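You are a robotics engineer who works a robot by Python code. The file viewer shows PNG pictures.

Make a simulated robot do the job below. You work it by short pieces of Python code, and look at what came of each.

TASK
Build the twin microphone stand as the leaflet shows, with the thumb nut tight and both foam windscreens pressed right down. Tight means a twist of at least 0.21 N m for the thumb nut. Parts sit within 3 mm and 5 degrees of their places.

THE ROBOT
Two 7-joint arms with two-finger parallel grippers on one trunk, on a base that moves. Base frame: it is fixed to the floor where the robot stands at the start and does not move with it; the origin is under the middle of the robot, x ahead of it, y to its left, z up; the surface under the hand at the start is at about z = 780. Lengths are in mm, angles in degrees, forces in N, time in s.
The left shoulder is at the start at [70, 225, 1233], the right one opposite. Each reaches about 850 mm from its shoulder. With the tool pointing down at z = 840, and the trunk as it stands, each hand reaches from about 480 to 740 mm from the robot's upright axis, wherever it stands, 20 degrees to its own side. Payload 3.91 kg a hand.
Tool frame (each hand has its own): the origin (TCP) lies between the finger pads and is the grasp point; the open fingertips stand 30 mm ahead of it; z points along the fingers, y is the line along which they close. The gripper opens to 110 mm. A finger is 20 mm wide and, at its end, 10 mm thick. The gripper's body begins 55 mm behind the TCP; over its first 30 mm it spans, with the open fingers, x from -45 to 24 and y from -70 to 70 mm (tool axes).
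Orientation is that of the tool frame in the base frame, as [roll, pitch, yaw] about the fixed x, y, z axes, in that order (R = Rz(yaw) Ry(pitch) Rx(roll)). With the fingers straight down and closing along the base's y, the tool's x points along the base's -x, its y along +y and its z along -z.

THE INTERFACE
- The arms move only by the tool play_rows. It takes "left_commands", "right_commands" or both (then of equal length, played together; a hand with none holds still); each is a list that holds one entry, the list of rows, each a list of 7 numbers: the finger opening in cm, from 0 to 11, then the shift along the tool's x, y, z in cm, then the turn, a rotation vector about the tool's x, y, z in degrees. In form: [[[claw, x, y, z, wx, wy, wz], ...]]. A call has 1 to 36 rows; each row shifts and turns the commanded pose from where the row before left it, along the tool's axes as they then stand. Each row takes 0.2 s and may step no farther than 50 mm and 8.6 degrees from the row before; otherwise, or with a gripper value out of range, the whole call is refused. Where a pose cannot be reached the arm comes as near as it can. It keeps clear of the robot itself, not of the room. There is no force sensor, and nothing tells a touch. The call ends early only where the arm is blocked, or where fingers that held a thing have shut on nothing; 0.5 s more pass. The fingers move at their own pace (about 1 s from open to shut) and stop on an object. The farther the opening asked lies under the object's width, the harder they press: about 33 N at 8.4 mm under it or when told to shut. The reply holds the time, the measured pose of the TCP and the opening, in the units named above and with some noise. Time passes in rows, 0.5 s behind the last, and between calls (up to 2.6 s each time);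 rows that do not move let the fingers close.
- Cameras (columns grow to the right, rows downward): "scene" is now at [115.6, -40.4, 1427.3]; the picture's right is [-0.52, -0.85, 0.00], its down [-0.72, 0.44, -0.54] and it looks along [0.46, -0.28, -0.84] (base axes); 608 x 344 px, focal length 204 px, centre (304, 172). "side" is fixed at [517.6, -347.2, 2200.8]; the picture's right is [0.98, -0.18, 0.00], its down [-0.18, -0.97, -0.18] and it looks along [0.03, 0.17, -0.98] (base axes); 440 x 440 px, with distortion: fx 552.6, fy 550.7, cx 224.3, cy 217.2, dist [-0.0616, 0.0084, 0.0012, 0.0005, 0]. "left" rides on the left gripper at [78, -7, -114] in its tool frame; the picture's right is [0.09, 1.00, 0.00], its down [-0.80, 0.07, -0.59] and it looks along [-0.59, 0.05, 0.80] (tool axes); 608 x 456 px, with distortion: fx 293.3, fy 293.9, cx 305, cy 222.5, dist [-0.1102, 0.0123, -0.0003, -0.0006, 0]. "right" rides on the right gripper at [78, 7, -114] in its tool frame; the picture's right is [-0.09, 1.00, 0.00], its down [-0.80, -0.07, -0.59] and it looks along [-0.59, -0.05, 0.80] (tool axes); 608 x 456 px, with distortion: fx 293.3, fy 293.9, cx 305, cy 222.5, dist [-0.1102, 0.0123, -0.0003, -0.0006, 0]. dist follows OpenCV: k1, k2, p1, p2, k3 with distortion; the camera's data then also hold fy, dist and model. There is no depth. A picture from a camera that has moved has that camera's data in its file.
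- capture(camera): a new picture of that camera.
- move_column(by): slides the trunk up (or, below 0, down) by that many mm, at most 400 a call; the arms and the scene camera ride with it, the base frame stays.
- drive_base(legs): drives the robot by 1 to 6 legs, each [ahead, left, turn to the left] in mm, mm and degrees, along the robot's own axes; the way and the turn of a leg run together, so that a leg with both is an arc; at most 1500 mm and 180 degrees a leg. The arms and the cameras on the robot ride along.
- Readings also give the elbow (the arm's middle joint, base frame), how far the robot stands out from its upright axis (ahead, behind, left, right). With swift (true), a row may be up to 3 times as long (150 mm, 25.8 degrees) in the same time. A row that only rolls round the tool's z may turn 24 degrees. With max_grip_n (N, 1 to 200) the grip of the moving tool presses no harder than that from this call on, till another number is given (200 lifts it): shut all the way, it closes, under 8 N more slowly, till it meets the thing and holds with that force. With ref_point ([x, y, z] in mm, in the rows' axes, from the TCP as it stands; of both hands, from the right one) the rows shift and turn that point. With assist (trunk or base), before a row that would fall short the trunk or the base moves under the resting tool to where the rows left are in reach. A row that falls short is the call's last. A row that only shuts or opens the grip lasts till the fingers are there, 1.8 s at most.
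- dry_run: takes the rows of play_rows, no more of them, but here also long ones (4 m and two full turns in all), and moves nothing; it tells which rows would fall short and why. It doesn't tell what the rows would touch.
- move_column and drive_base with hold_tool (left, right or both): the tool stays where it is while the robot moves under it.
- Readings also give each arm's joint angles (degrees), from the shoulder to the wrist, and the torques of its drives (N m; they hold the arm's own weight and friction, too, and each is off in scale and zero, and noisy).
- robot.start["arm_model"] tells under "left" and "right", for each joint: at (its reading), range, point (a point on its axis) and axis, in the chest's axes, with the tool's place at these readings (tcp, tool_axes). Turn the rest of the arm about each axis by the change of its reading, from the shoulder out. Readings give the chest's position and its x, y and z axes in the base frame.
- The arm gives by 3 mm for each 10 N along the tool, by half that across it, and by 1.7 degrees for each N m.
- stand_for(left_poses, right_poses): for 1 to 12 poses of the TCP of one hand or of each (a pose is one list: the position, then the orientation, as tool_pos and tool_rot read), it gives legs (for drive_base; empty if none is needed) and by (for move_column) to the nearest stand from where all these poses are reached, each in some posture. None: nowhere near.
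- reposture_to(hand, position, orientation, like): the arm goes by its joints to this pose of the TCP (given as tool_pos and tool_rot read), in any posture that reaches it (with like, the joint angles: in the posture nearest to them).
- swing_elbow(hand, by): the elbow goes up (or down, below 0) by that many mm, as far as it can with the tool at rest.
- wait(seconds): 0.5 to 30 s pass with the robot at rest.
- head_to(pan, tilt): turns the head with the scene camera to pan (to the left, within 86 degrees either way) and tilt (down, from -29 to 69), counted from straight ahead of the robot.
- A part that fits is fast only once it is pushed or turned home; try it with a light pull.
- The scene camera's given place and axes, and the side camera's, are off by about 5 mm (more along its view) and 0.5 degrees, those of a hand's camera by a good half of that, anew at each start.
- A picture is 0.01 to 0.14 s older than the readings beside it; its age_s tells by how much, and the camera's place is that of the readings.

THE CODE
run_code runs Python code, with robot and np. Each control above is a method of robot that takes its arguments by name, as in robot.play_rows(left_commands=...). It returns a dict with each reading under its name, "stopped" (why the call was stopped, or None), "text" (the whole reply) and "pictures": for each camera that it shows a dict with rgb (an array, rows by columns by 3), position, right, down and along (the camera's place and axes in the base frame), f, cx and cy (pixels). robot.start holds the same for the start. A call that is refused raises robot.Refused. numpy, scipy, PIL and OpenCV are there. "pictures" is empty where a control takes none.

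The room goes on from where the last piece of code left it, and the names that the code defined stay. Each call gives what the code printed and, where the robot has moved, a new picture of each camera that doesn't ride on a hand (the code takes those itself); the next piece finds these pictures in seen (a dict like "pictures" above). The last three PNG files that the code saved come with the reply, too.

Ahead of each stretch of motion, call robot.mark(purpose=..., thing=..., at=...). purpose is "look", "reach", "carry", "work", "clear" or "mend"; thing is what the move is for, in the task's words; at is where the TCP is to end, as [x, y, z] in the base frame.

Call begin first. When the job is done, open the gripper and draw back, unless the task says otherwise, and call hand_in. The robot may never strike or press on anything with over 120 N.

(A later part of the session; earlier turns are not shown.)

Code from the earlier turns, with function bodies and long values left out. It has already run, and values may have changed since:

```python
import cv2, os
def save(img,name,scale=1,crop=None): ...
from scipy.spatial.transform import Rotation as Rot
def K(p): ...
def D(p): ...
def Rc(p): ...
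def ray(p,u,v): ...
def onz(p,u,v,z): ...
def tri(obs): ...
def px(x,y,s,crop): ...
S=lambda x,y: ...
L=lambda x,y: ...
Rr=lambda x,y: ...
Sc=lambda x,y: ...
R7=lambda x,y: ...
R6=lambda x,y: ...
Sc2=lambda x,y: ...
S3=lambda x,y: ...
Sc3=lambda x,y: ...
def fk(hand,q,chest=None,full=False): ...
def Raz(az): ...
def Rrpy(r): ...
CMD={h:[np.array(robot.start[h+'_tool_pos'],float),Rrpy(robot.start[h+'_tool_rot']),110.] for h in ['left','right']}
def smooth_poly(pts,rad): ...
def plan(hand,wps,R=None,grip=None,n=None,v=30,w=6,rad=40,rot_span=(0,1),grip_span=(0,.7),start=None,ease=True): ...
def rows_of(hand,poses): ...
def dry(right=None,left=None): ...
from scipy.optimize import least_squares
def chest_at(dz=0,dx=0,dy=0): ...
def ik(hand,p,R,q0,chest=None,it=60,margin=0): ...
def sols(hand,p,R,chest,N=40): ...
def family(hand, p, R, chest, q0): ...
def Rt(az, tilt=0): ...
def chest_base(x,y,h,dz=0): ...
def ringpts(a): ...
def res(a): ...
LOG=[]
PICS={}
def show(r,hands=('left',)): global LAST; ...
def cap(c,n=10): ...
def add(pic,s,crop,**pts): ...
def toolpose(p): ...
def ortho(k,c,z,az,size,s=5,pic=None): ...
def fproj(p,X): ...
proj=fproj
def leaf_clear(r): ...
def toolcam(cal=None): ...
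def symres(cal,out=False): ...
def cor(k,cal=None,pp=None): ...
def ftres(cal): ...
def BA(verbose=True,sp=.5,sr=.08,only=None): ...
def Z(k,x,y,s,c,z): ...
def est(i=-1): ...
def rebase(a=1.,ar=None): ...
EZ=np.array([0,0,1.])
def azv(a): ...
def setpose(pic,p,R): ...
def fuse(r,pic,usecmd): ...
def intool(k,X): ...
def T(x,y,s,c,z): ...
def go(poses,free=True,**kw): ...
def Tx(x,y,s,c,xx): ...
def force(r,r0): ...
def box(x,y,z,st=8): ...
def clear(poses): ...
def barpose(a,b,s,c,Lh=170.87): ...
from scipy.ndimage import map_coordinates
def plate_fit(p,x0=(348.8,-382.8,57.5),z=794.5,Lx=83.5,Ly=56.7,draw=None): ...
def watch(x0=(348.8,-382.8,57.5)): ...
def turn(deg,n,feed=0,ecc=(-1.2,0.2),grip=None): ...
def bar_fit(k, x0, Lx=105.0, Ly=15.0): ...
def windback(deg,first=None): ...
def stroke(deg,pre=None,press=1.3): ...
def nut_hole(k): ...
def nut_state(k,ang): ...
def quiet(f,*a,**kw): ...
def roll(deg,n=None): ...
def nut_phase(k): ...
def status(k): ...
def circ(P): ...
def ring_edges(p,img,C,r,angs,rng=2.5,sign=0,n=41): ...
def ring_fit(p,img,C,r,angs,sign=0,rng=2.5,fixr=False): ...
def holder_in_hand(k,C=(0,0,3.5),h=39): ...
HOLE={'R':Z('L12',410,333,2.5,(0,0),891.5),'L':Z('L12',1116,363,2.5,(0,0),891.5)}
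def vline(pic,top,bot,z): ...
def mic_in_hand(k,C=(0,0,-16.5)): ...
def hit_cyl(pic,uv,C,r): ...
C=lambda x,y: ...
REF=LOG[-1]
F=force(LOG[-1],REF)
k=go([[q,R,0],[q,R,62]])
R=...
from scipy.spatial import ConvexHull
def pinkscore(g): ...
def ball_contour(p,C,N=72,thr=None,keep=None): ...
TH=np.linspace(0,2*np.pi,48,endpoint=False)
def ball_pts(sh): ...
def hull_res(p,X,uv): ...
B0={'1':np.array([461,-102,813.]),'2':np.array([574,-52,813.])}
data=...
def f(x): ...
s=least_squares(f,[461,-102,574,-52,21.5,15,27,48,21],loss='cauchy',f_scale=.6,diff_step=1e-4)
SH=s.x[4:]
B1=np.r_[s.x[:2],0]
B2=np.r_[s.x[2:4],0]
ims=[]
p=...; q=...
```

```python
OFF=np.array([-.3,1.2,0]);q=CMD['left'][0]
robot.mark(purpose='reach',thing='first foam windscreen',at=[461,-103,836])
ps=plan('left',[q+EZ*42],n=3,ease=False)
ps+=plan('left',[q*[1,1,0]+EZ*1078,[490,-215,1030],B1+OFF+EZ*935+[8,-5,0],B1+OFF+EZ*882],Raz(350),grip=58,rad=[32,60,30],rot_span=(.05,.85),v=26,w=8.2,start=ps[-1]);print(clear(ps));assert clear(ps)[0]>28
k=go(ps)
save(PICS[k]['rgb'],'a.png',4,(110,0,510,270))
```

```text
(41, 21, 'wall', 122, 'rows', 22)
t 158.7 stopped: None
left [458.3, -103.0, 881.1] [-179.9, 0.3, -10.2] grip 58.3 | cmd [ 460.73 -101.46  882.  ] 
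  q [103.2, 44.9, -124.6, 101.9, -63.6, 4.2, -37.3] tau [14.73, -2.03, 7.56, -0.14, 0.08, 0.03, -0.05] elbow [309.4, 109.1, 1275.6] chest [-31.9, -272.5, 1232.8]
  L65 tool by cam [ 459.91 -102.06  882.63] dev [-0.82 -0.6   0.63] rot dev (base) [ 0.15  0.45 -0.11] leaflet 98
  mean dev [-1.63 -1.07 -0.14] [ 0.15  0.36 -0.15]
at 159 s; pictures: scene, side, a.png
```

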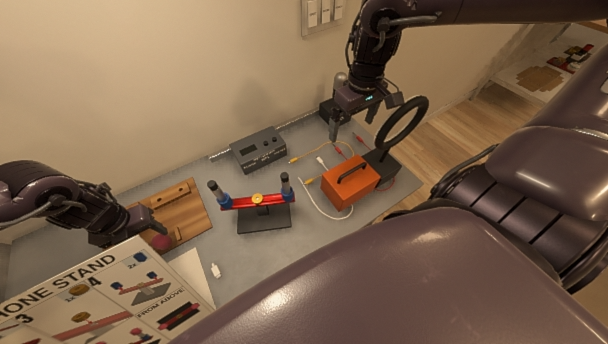

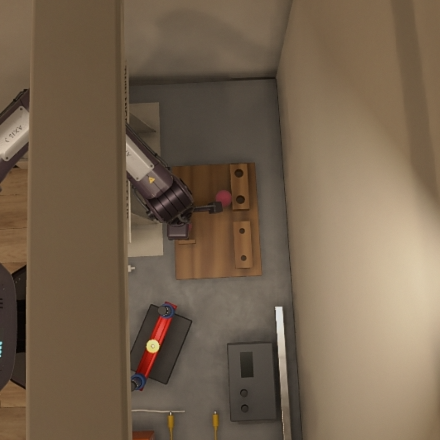

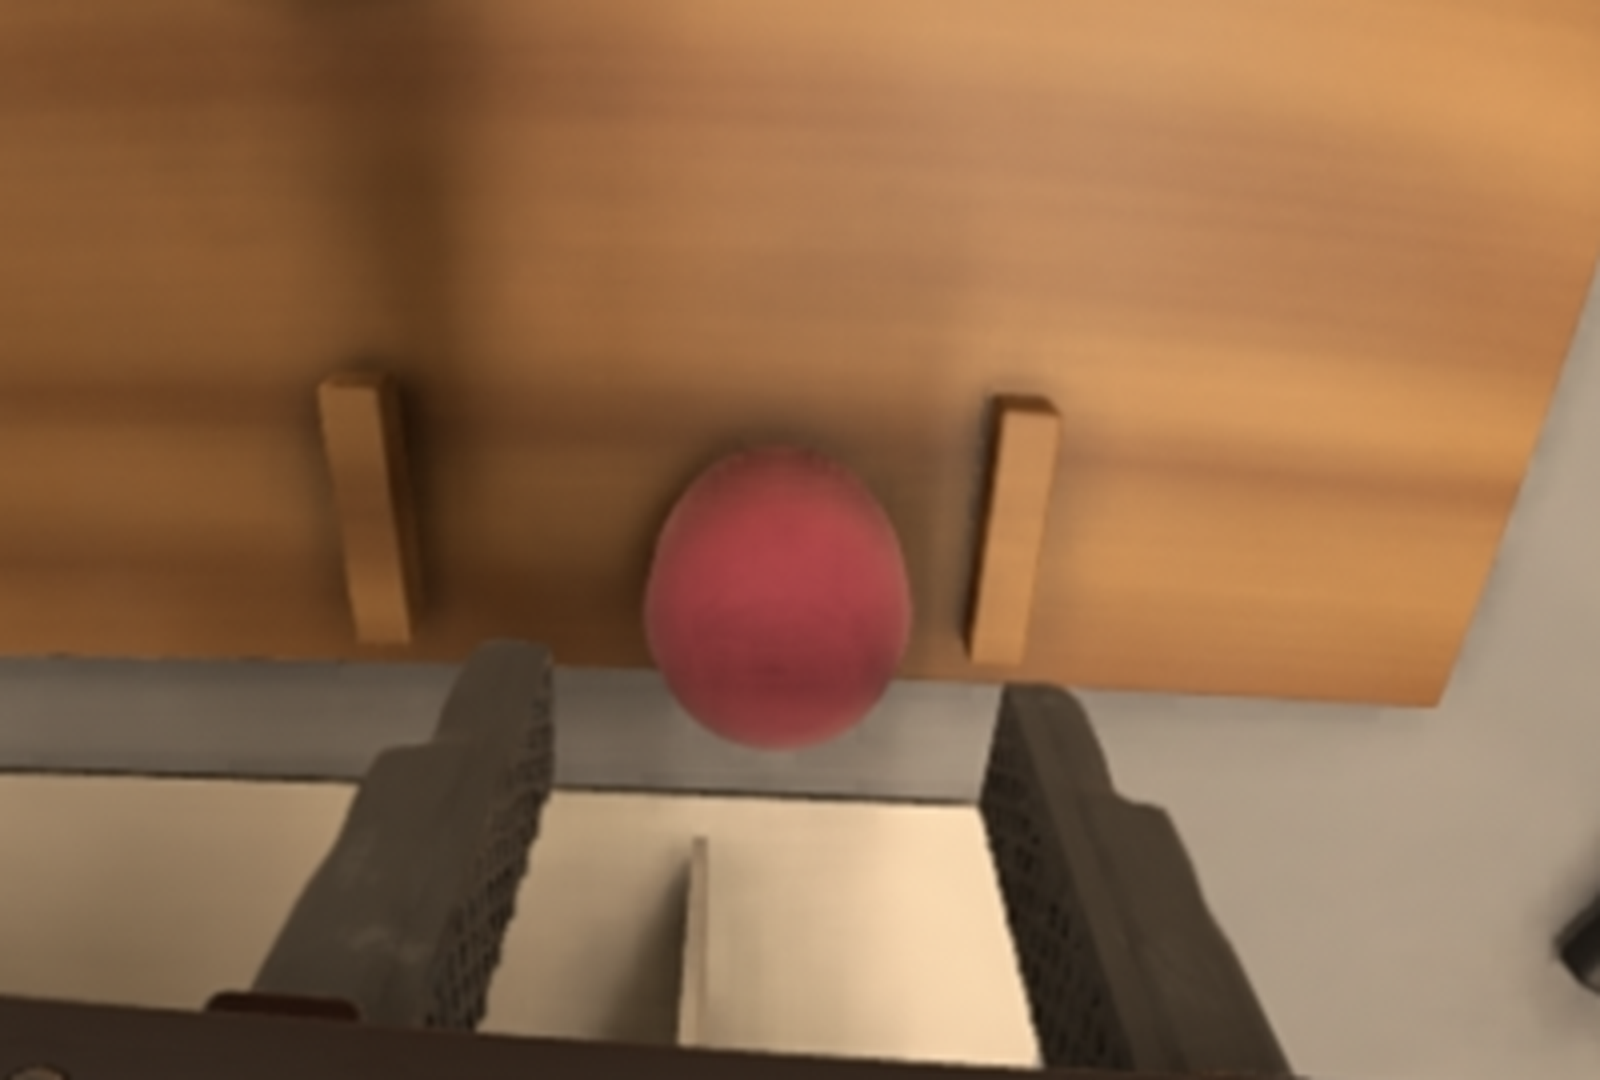

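```python
def hull_edges(p,X,rng=3.5,N=90,mn=6):
    q=proj(p,X);q=q[ConvexHull(q).vertices];q=np.vstack([q,q[:1]]);s=np.r_[0,np.cumsum(np.linalg.norm(np.diff(q,axis=0),axis=1))];u=np.linspace(0,s[-1],N,endpoint=False)
    Q=np.stack([np.interp(u,s,q[:,j]) for j in (0,1)],1);Tn=np.roll(Q,-1,0)-np.roll(Q,1,0);Nn=np.c_[Tn[:,1],-Tn[:,0]];Nn/=np.linalg.norm(Nn,axis=1)[:,None];Nn*=np.sign(((Q-Q.mean(0))*Nn).sum(1))[:,None]
    t=np.linspace(-rng,rng,36);out=[];g=p['f32'];ps=pinkscore(g)
    for P_,N_ in zip(Q,Nn):
        uv=P_+t[:,None]*N_;ins=P_-7*N_
        if uv.min()<1 or uv[:,0].max()>g.shape[1]-2 or ps[int(ins[1]),int(ins[0])]<.12: continue
        col=np.stack([map_coordinates(g[...,i],[uv[:,1],uv[:,0]],order=1) for i in range(3)],1)*[.6,1,1.6];dv=np.linalg.norm(np.gradient(col,t,axis=0),axis=1)
        if dv.max()<mn: continue
        w=np.clip(dv-.6*dv.max(),0,None);out.append(P_+(w*t).sum()/w.sum()*N_)
    return np.array(out)
x=np.r_[B1[:2],B2[:2],20.9,21,30,49.3,35]
for it in range(3):
    X=ball_pts(x[4:]);data=[(b,cor(kk),hull_edges(cor(kk),X+(np.r_[x[:2],790.3] if b=='1' else np.r_[x[2:4],790.3]))) for b,ks in [('1',['L0','L1','L10','L65','L3']),('2',['L0','L1','L50','L58'])] for kk in ks]
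    s=least_squares(lambda x:f(x)[:-1],x,loss='cauchy',f_scale=.5,diff_step=1e-4);x=s.x;print(x,np.median(abs(s.fun)))
SH=x[4:];B1=np.r_[x[:2],0];B2=np.r_[x[2:4],0];BP=ball_pts(SH)
def ball_in_hand(k,x0,free=(0,1),show_=None):
    x=np.array(list(x0)+[0]*(5-len(x0)),float);tc=toolcam();tc['f32']=PICS[k]['f32'];free=list(free)
    def model(x): return ((BP-[0,0,25])*[1,1,-1])@Rot.from_rotvec(np.radians([x[3],x[4],0])).as_matrix().T+x[:3]-[0,0,25]
    for rng in (5,3,2.5):
        uv=hull_edges(tc,model(x),rng)
        def r(d):
            y=x.copy();y[free]=d;return hull_res(tc,model(y),uv)
        s=least_squares(r,x[free]+1e-3,loss='cauchy',f_scale=.5,diff_step=1e-3);x[free]=s.x
    if show_:
        x0_,y0=220,70;im=cv2.resize(PICS[k]['rgb'][y0:y0+190,x0_:x0_+180],None,fx=7,fy=7,interpolation=cv2.INTER_CUBIC).copy();q=proj(tc,model(x));q=q[ConvexHull(q).vertices]
        for a in q: cv2.circle(im,tuple(((a-[x0_,y0]+.5)*7).astype(int).tolist()),1,(0,255,0),-1)
        save(im,show_)
    print(k,'ball foot in tool',x,len(uv),np.median(abs(s.fun)).round(2));return x
z0=intool(k,B1+EZ*790.3);print(z0);xb=ball_in_hand(k,z0,show_='a.png')
p,R,g=CMD['left'];ps=plan('left',[p+R@[xb[0],xb[1],10],p+R@[xb[0],xb[1],47]],n=5,rad=10);print(clear(ps))
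qq,e,pts=ik('left',ps[-1][0],R,LAST['left_joint angles'],LAST);print(leaf_clear({**LAST,'left_joint angles':qq}),pts[3:6])
```

```text
[ 461.02 -102.83  574.34  -51.83   20.86   18.13   29.85   50.19   34.46] 0.3756652116902899
[ 461.04 -102.85  574.3   -51.82   20.85   17.67   29.9    50.24   33.88] 0.34756434137398173
[ 461.04 -102.85  574.29  -51.82   20.84   17.47   29.93   50.18   33.54] 0.3475710923993347
[ 1.9   0.51 91.6 ]
L65 ball foot in tool [ 2.3  0.2 91.6  0.   0. ] 83 0.28
(37, 4, 'wall', 149, 'rows', 5)
103.59621045867449 [[ 322.44   97.09 1249.37]
 [ 460.67 -103.3  1099.97]
 [ 462.93 -102.14 1025.02]]
at 159 s; pictures: a.png
```

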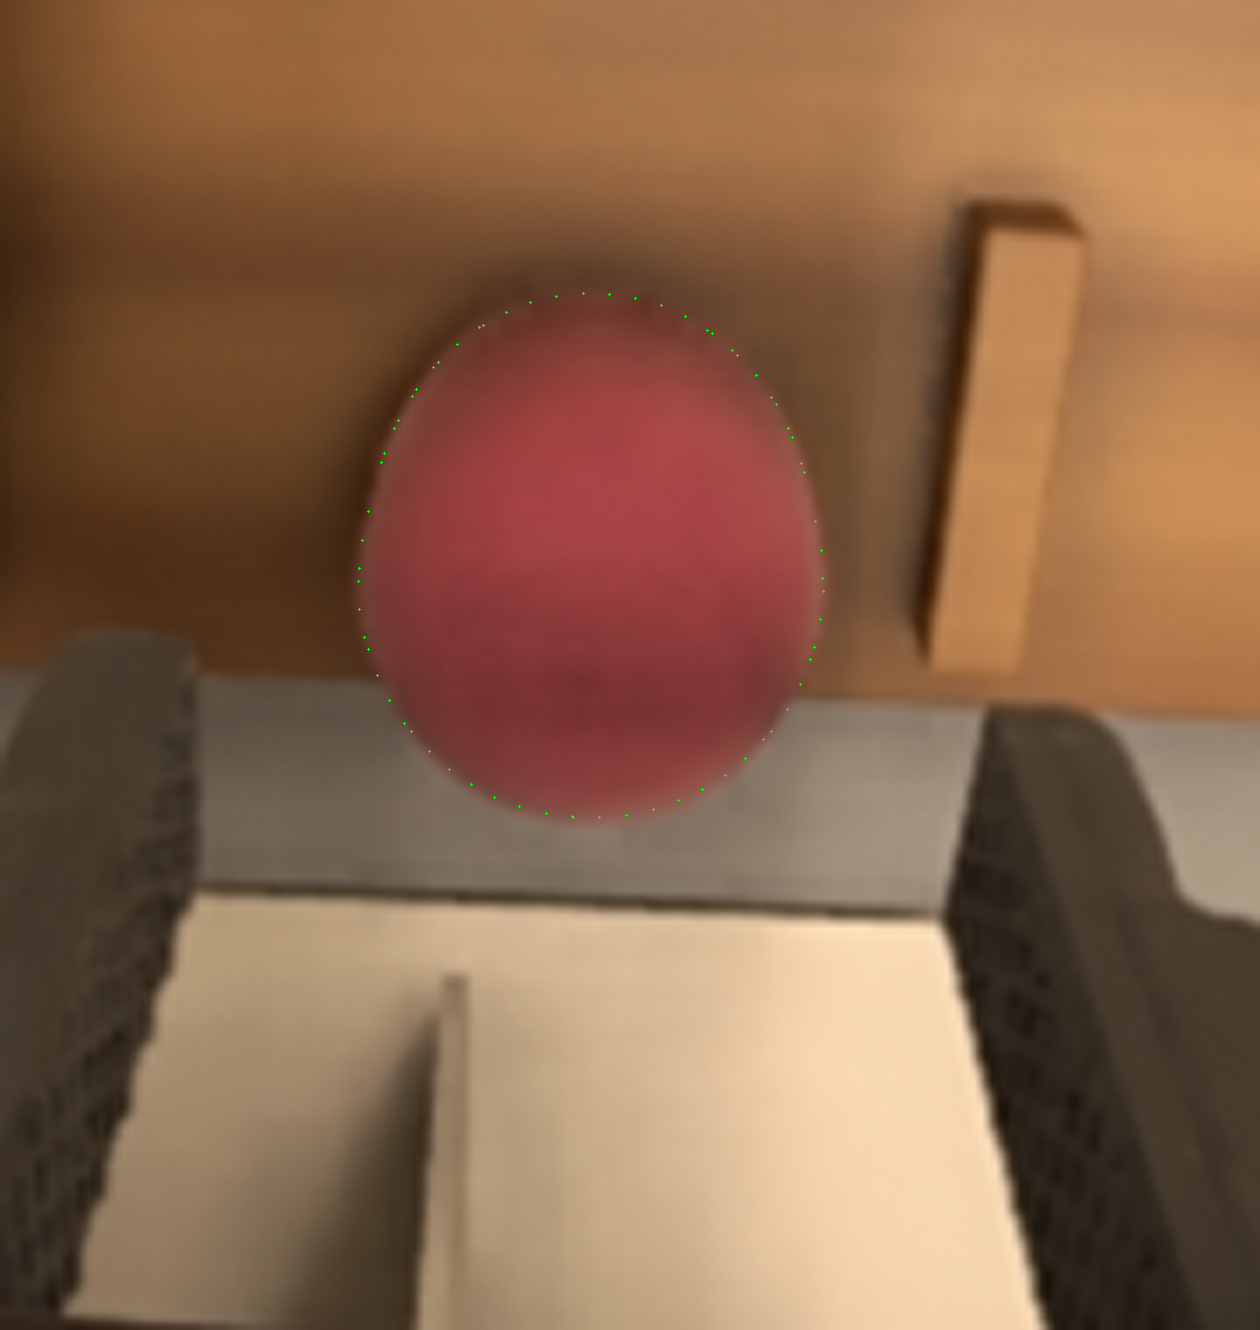

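```python
k=go(ps);z0=intool(k,B1+EZ*790.3);xb0=ball_in_hand(k,z0)
p,R,g=CMD['left']
k=go([[p,R,0]],free=False);xb=ball_in_hand(k,xb0,show_='a.png');ball_in_hand(k,xb,free=(0,1,2,4))
```

```text
t 160.1 stopped: None
left [461.9, -103.5, 834.8] [-179.9, 0.3, -10.2] grip 58.3 | cmd [ 462.96 -102.05  835.  ] 
  q [96.8, 42.3, -125.7, 96.7, -58.7, 1.6, -39.1] tau [15.43, -0.57, 7.68, -0.1, 0.14, 0.06, -0.06] elbow [316.8, 96.2, 1250.3] chest [-31.8, -272.6, 1232.8]
  L66 tool by cam [ 463.66 -101.71  835.02] dev [0.7  0.34 0.02] rot dev (base) [ 0.13  0.52 -0.09] leaflet 101
  mean dev [-0.18 -0.55 -0.09] [ 0.14  0.4  -0.15]
L66 ball foot in tool [-1.62  0.09 44.65  0.    0.  ] 80 0.46
t 161.3 stopped: None
left [462.2, -103.5, 835.2] [-180.0, 0.2, -10.2] grip 40.8 | cmd [ 462.96 -102.05  835.  ] 
  q [96.9, 42.4, -125.7, 96.9, -58.6, 1.5, -39.2] tau [15.26, -1.54, 7.58, -0.04, 0.05, 0.1, -0.04] elbow [320.0, 98.8, 1249.4] chest [-32.0, -272.6, 1232.9]
  L67 tool by cam [ 464.28 -102.56  834.73] dev [ 1.32 -0.51 -0.27] rot dev (base) [-0.03  0.32 -0.22] leaflet 101
  mean dev [ 0.28 -0.98 -0.04] [ 0.    0.26 -0.21]
L67 ball foot in tool [-1.61  0.   44.65  0.    0.  ] 82 0.34
L67 ball foot in tool [-1.1  -0.03 43.81  0.    0.29] 84 0.29
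at 161 s; pictures: scene, side, a.png
```

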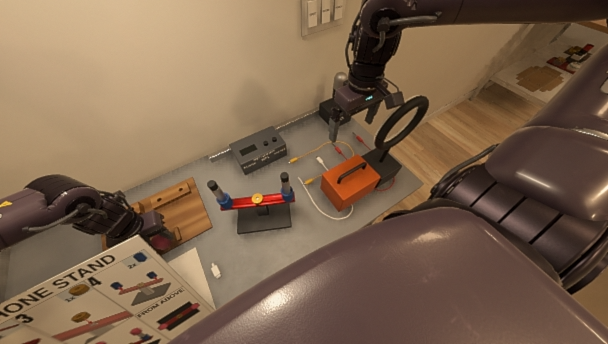

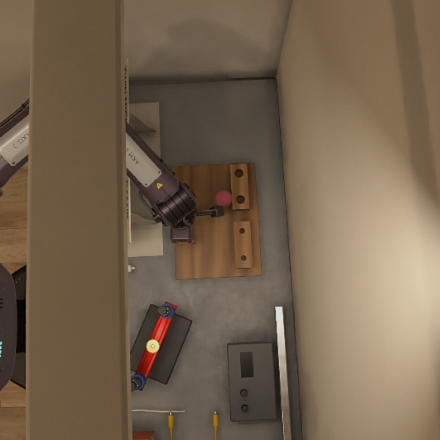

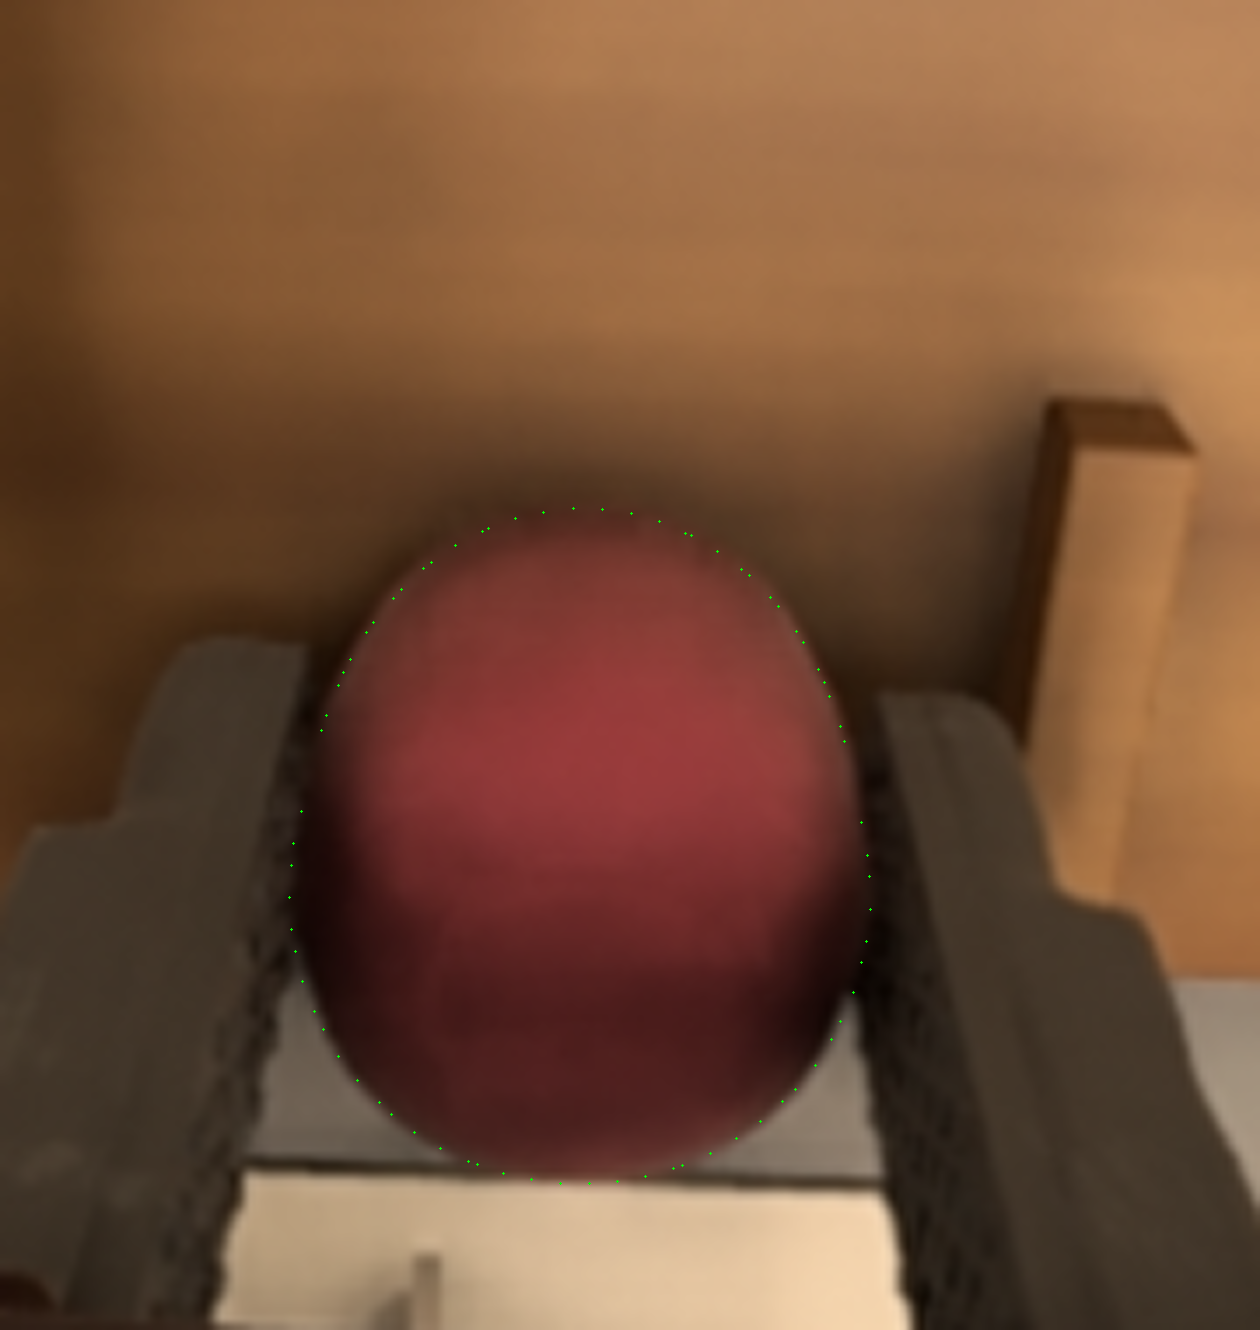

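```python
robot.mark(purpose='carry',thing='first foam windscreen',at=[304,-454,1025])
p,R,g=CMD['left'];w=HOLE['R']*[1,1,0]-23*azv(335)+EZ*1068+[0,1.2,0]
ps=plan('left',[p+EZ*110+[6,0,0],[465,-235,1092],w+EZ*18+[15,45,0],w],Raz(335),rad=[60,70,40],v=28,rot_span=(.4,1));print(clear(ps));assert clear(ps)[0]>30
P_=np.array([q[0] for q in ps]);dl=np.linalg.norm(P_[:,:2]-HOLE['L'][:2],axis=1);print(np.c_[dl,P_[:,2]][dl<75]);assert (P_[dl<60,2]>1072).all()
k=go(ps);REF=LOG[-1];xb=ball_in_hand(k,xb,show_='a.png');ball_in_hand(k,xb,free=(0,1,2,4))
zt=intool(k,HOLE['R']*[1,1,0]+EZ*1013);print(zt)
save(PICS[k]['rgb'],'b.png',12,(260,50,350,160))
```

```text
(38, 0, 'wall', 134, 'rows', 26)
[[  53.89 1089.42]
 [  27.83 1090.07]
 [   5.1  1089.4 ]
 [  25.6  1088.73]
 [  51.59 1088.05]]
t 167.4 stopped: None
left [281.0, -444.2, 1067.3] [179.9, -0.1, -25.1] grip 40.8 | cmd [ 282.08 -443.25 1068.  ] 
  q [126.7, -8.3, -101.9, 98.1, -66.6, 33.1, 2.3] tau [12.21, 6.02, 7.0, -3.78, 0.03, 0.07, -0.07] elbow [293.9, -152.0, 1404.8] chest [-32.7, -274.5, 1231.7]
  L68 tool by cam [ 282.24 -442.78 1066.28] dev [ 0.15  0.46 -1.72] rot dev (base) [ 0.03  0.13 -0.06] leaflet 289
  mean dev [-0.46 -0.25 -1.21] [-0.05  0.04 -0.08]
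L68 ball foot in tool [-1.39  0.06 44.65  0.    0.  ] 89 0.63
L68 ball foot in tool [ 0.23 -0.23 41.95  0.   -0.94] 90 0.32
[23.73  0.74 54.19]
at 167 s; pictures: scene, side, a.png, b.png
```

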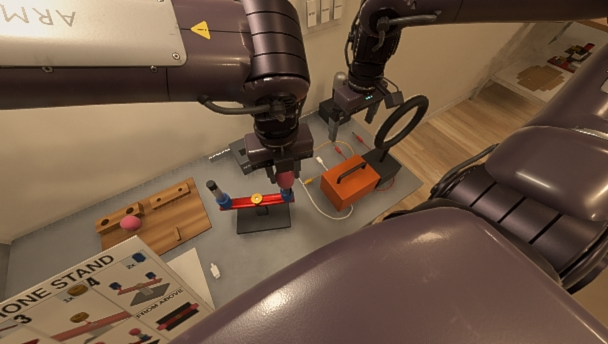

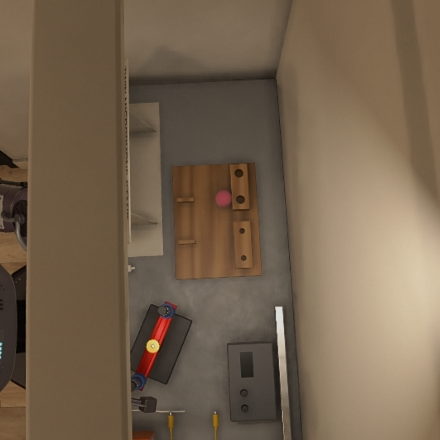

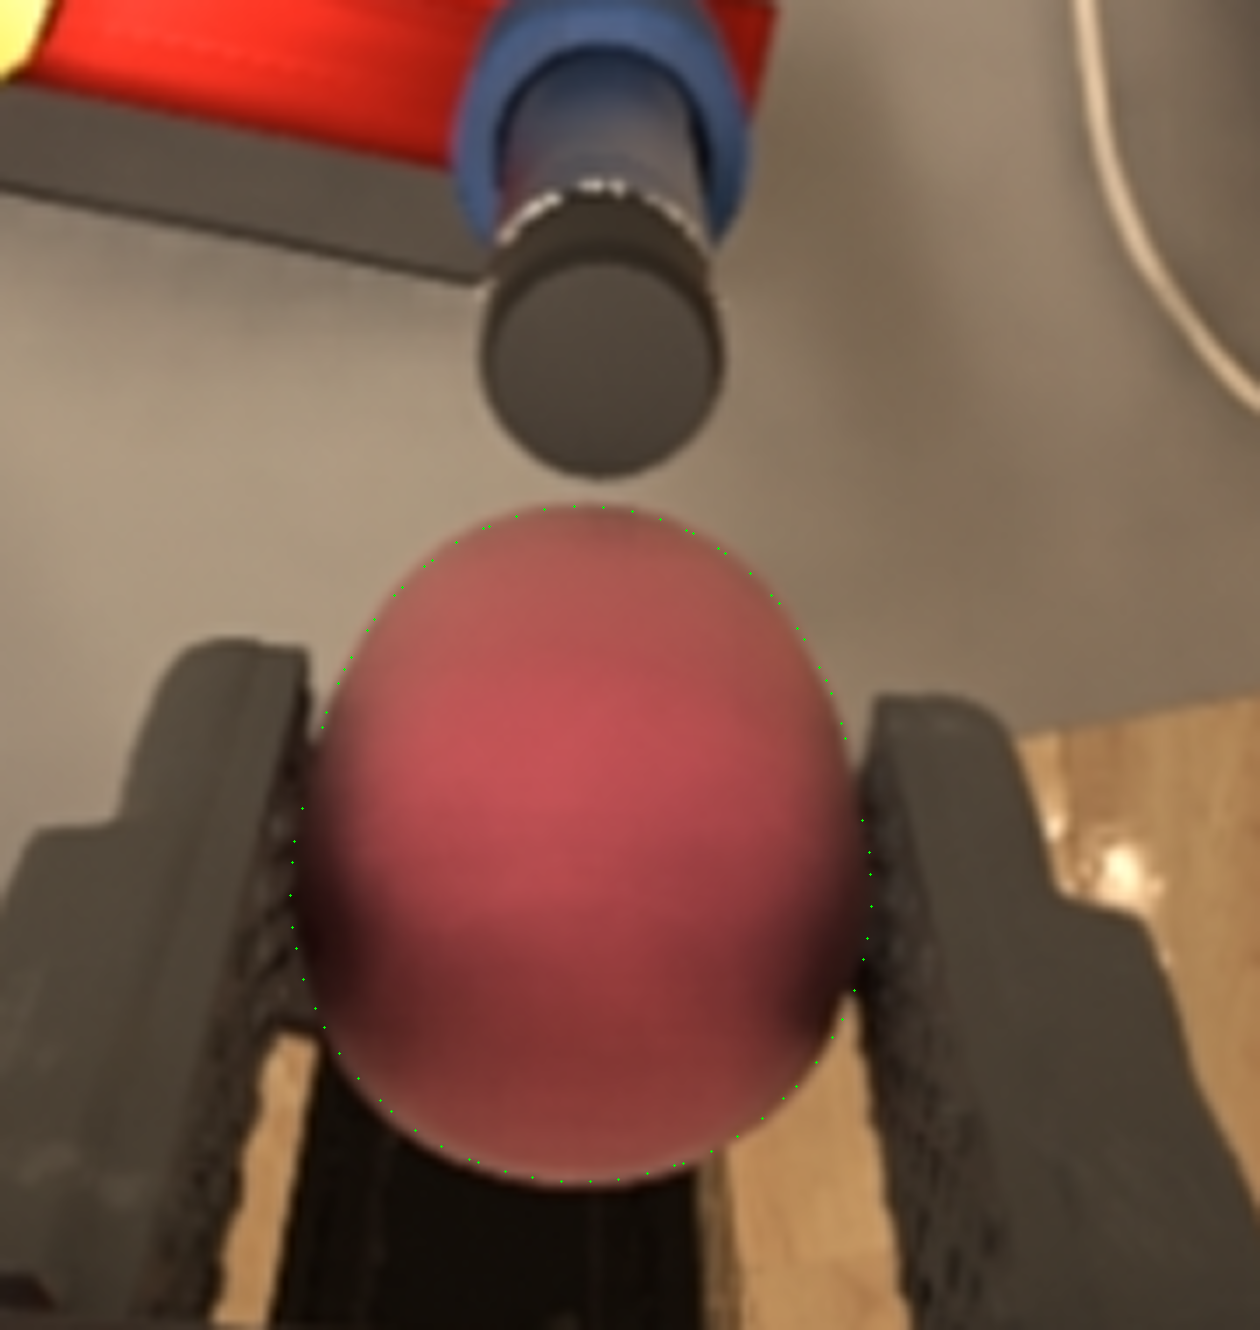

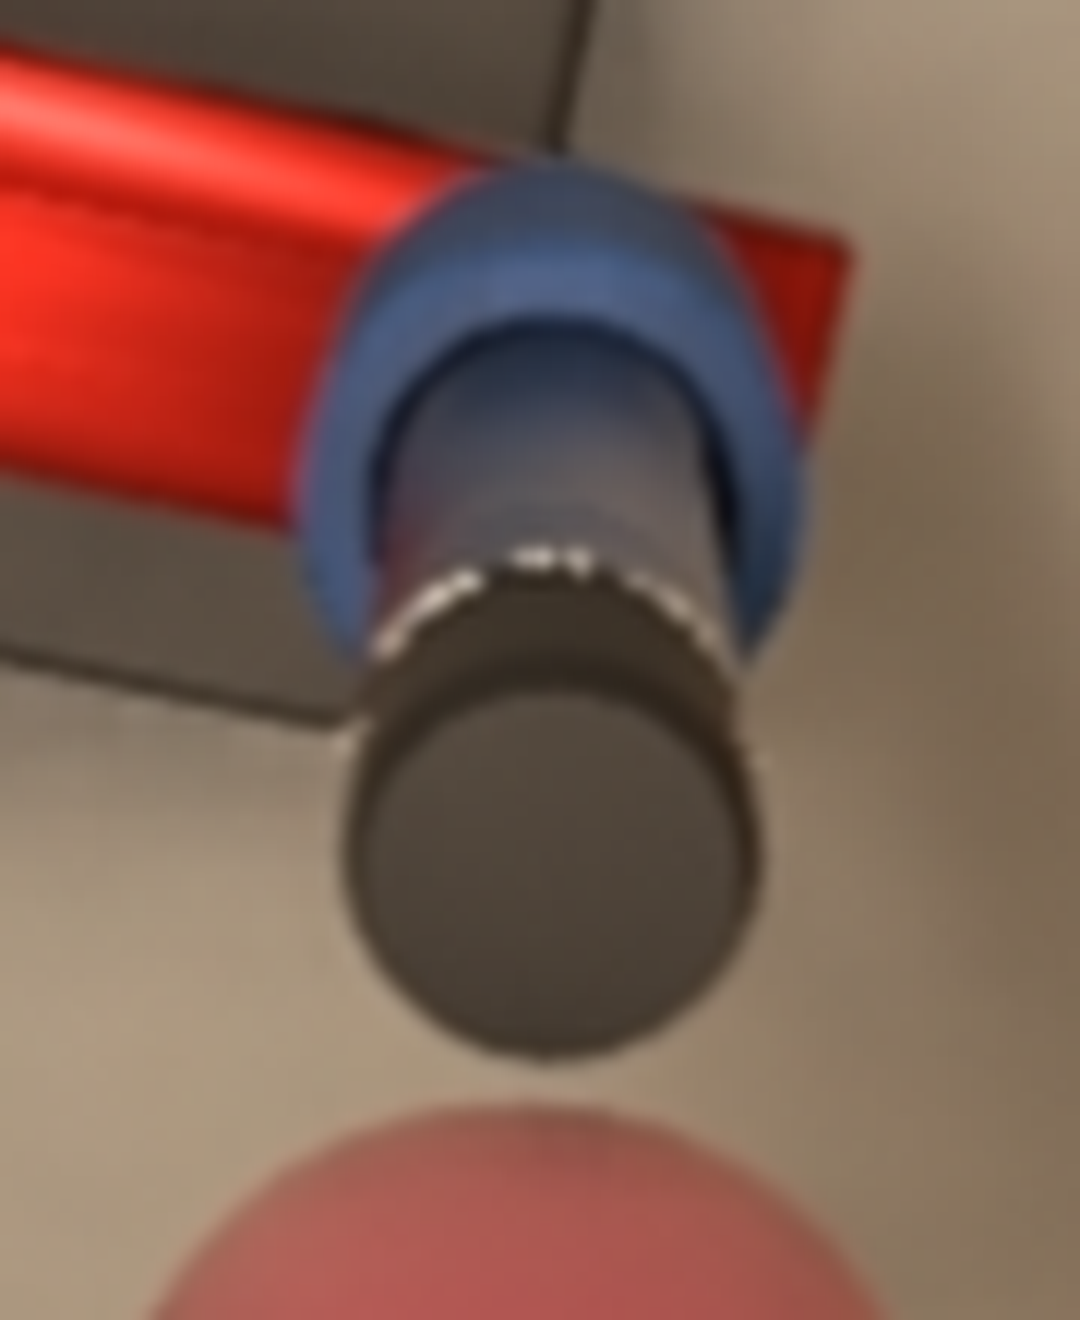

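```python
g=PICS[k]['f32'];m=ring_fit(toolcam(),g.mean(2),zt,9.1,np.arange(110,251,5),+1,3);m2=(T(553,689,12,(260,50),zt[2])+T(551,1062,12,(260,50),zt[2]))/2;print(m,m2)
zh=intool(k,HOLE['R']*[1,1,0]+EZ*932.1);h=ring_fit(toolcam(),g[...,2],zh,12.5,np.arange(-90,91,4),+1,3,True);print(zh,h)
print(tri([(cor(k),*proj(toolcam(),m2)[0]),(cor('L57'),*proj(toolcam(),[-4.46,.08,-16.5])[0])]))
p,R,g=CMD['left'];d=np.array([m2[0]+1.2,(m[1]+m2[1])/2]);print(d)
ps=plan('left',[p+R@[d[0],d[1],1],p+R@[d[0],d[1],7]],n=5,rad=5);ps+=plan('left',[p+R@[d[0],d[1],15]],n=3,start=ps[-1],ease=False)
k=go(ps,free=False);print(force(LOG[-1],REF));ball_in_hand(k,xb,show_='a.png');ball_in_hand(k,xb,free=(0,1,2,4))
```

```text
[24.99 -0.8  54.19  9.86  0.03] [24.07 -0.71 54.19]
[ 23.74   0.68 135.09] [ 23.83  -0.73 135.09  12.5    0.05]
(array([ 303.53, -452.89, 1011.76]), [0.054722807833978156, 0.054722807833996544])
[25.27 -0.75]
t 169.3 stopped: None
left [304.2, -454.8, 1053.2] [179.9, -0.2, -25.1] grip 40.8 | cmd [ 305.3  -453.24 1053.  ] 
  q [124.9, -10.3, -105.4, 93.1, -65.4, 32.8, -1.3] tau [12.15, 5.89, 6.98, -3.6, 0.08, 0.0, -0.01] elbow [292.2, -166.2, 1394.2] chest [-32.5, -274.6, 1231.7]
  L69 tool by cam [ 305.28 -453.48 1051.52] dev [-0.02 -0.24 -1.48] rot dev (base) [-0.03  0.11 -0.08] leaflet 293
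  mean dev [-0.56 -0.9  -0.64] [-0.1  -0.01 -0.09]
(array([-0.18, -0.01, -0.3 ]), np.float64(-0.3795991850812801))
L69 ball foot in tool [-1.65  0.06 44.65  0.    0.  ] 89 0.57
L69 ball foot in tool [-0.62 -0.11 43.12  0.    0.59] 90 0.32
at 169 s; pictures: scene, side, a.png
```

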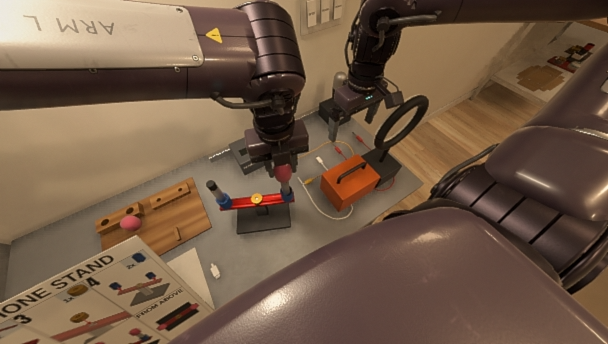

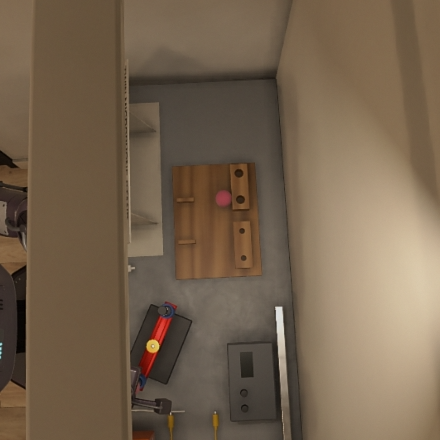

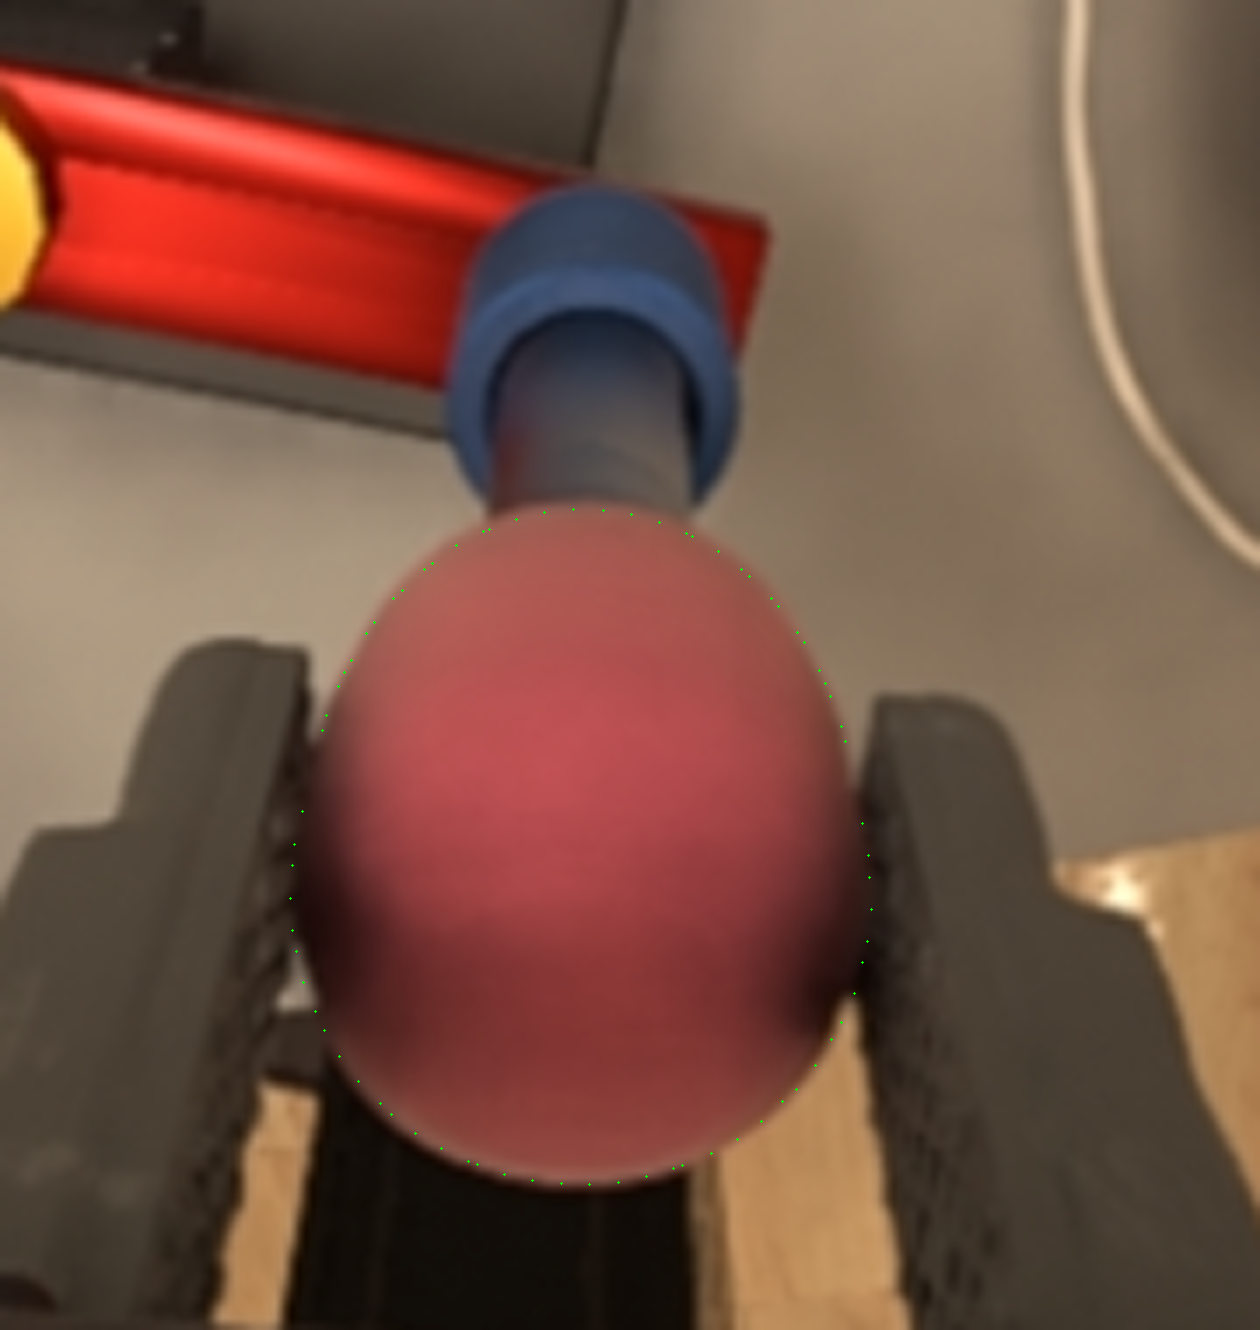

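```python
robot.mark(purpose='work',thing='first foam windscreen',at=[304,-454,1025])
def push(dz,n=2):
    p,R,g=CMD['left'];k=quiet(go,plan('left',[p-EZ*dz],n=n,ease=False),free=False);m=PICS[k]['meas'][0];F=force(LOG[-1],REF);x=quiet(ball_in_hand,k,xb)
    print(k,'cmd %.1f z %.1f'%(CMD['left'][0][2],m[2]),'dev',m-CMD['left'][0],'F',F[0],round(F[1],1),'ball',x[:2],'grip',LAST['left_gripper_width']);return k,m[2]-CMD['left'][0][2]
REF=LOG[-1]
for i in range(7):
    k,dv=push(6)
    if dv>2: break
ball_in_hand(k,xb,show_='a.png')
```

```text
L70 cmd 1047.0 z 1046.0 dev [ 0.09 -0.8  -0.98] F [ 0.75 -1.75 -1.95] -0.8 ball [-1.64  0.09] grip 40.8
L71 cmd 1041.0 z 1040.8 dev [-0.24 -0.25 -0.2 ] F [-0.27  0.4  -0.4 ] -0.7 ball [-1.63  0.1 ] grip 40.8
L72 cmd 1035.0 z 1033.6 dev [-0.12 -0.41 -1.4 ] F [-0.25 -0.96 -1.73] -1.4 ball [-1.67  0.05] grip 40.8
L73 cmd 1029.0 z 1028.9 dev [-0.41  0.54 -0.11] F [-1.19  1.26 -1.78] -3.0 ball [-1.64  0.07] grip 40.8
L74 cmd 1023.0 z 1028.8 dev [-1.21 -0.72  5.84] F [  0.28   0.2  -17.37] -17.3 ball [-1.62  0.06] grip 40.8
L74 ball foot in tool [-1.62  0.06 44.65  0.    0.  ] 89 0.58
at 173 s; pictures: scene, side, a.png
```

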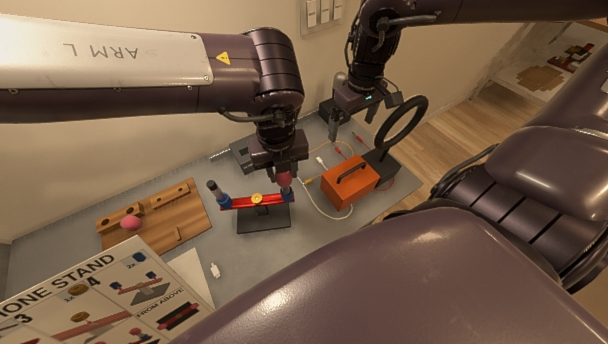

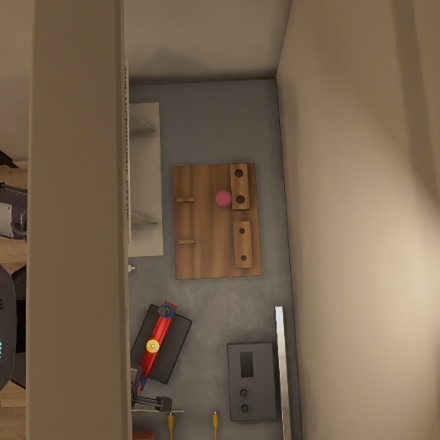

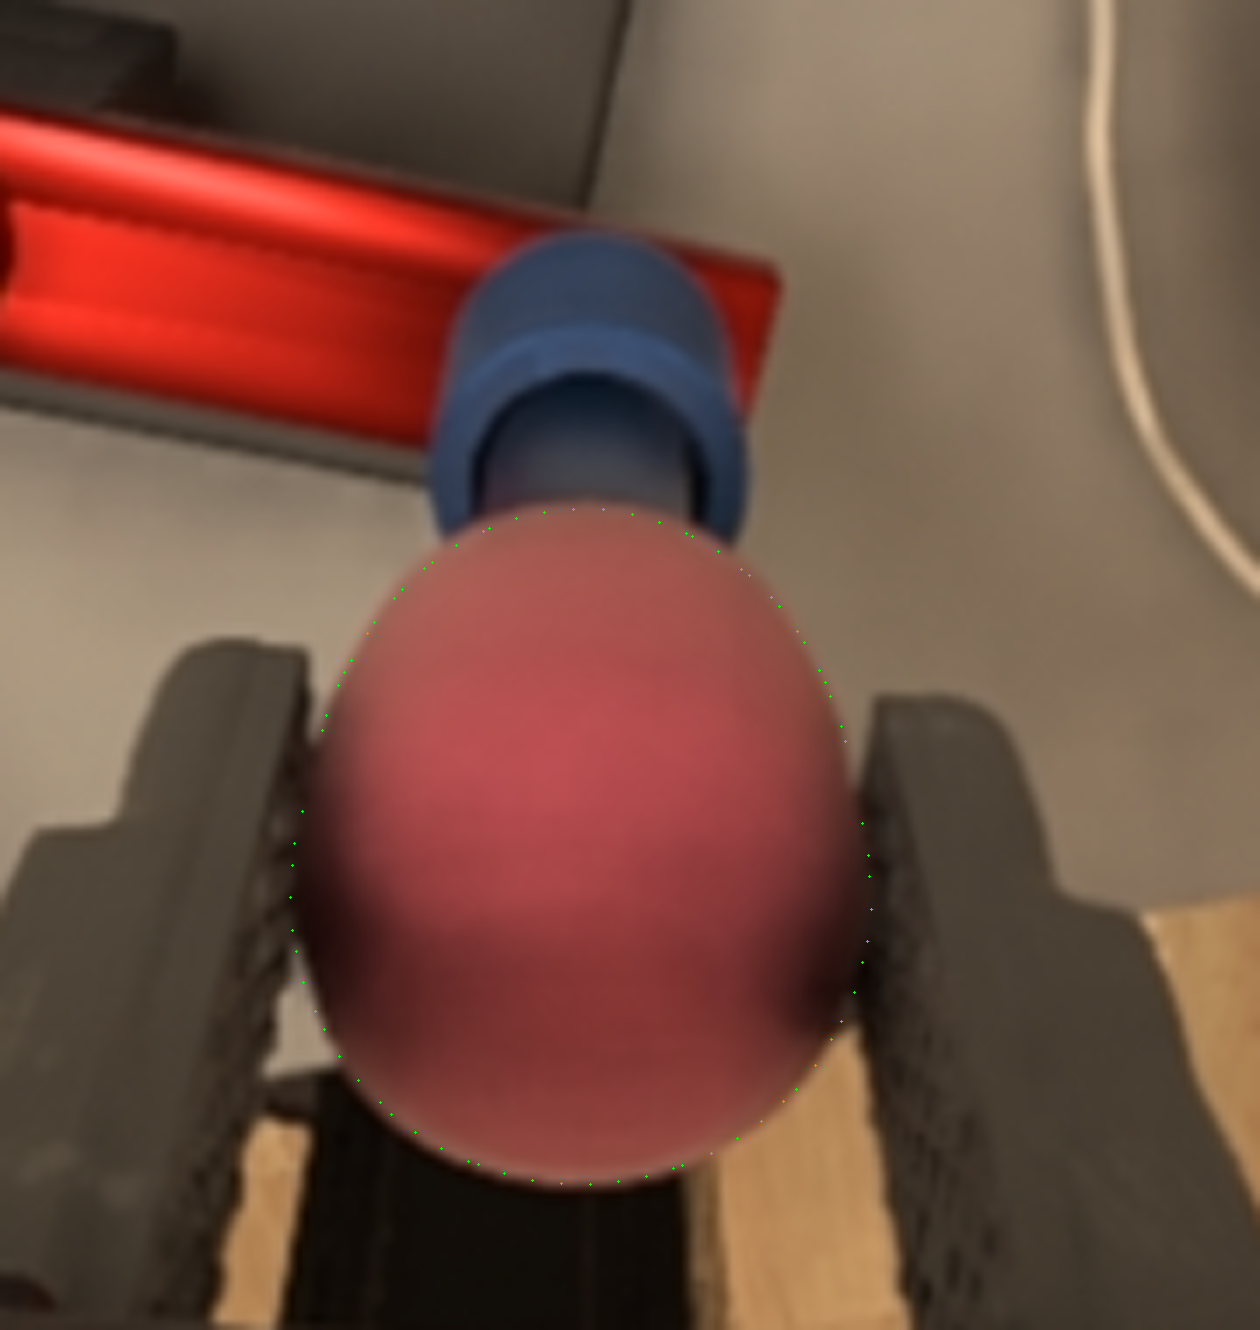

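```python
k,dv=push(4)
def holder_ring(k,side):
    zh=intool(k,HOLE[side]*[1,1,0]+EZ*932.1);g=PICS[k]['f32'];return ring_fit(toolcam(),g[...,2],[zh[0],zh[1],97],12.5,np.arange(-80,81,4),+1,4,True)
for kk in ['L72','L73','L74',k]:print(kk,holder_ring(kk,'R'))
PICS['Rw']=cap('right');save(PICS['Rw']['rgb'],'c.png',7,(440,10,608,160));RB0=PICS['Rw']
```

```text
L75 cmd 1019.0 z 1028.4 dev [-0.81 -0.02  9.37] F [  1.03  -2.32 -28.49] -26.9 ball [-1.64  0.1 ] grip 40.8
L72 [ 0.15  0.9  97.   12.5   0.06]
L73 [-1.63  0.37 97.   12.5   0.07]
L74 [-1.66  0.18 97.   12.5   0.06]
L75 [-1.77  0.25 97.   12.5   0.07]
at 174 s; pictures: scene, side, c.png
```

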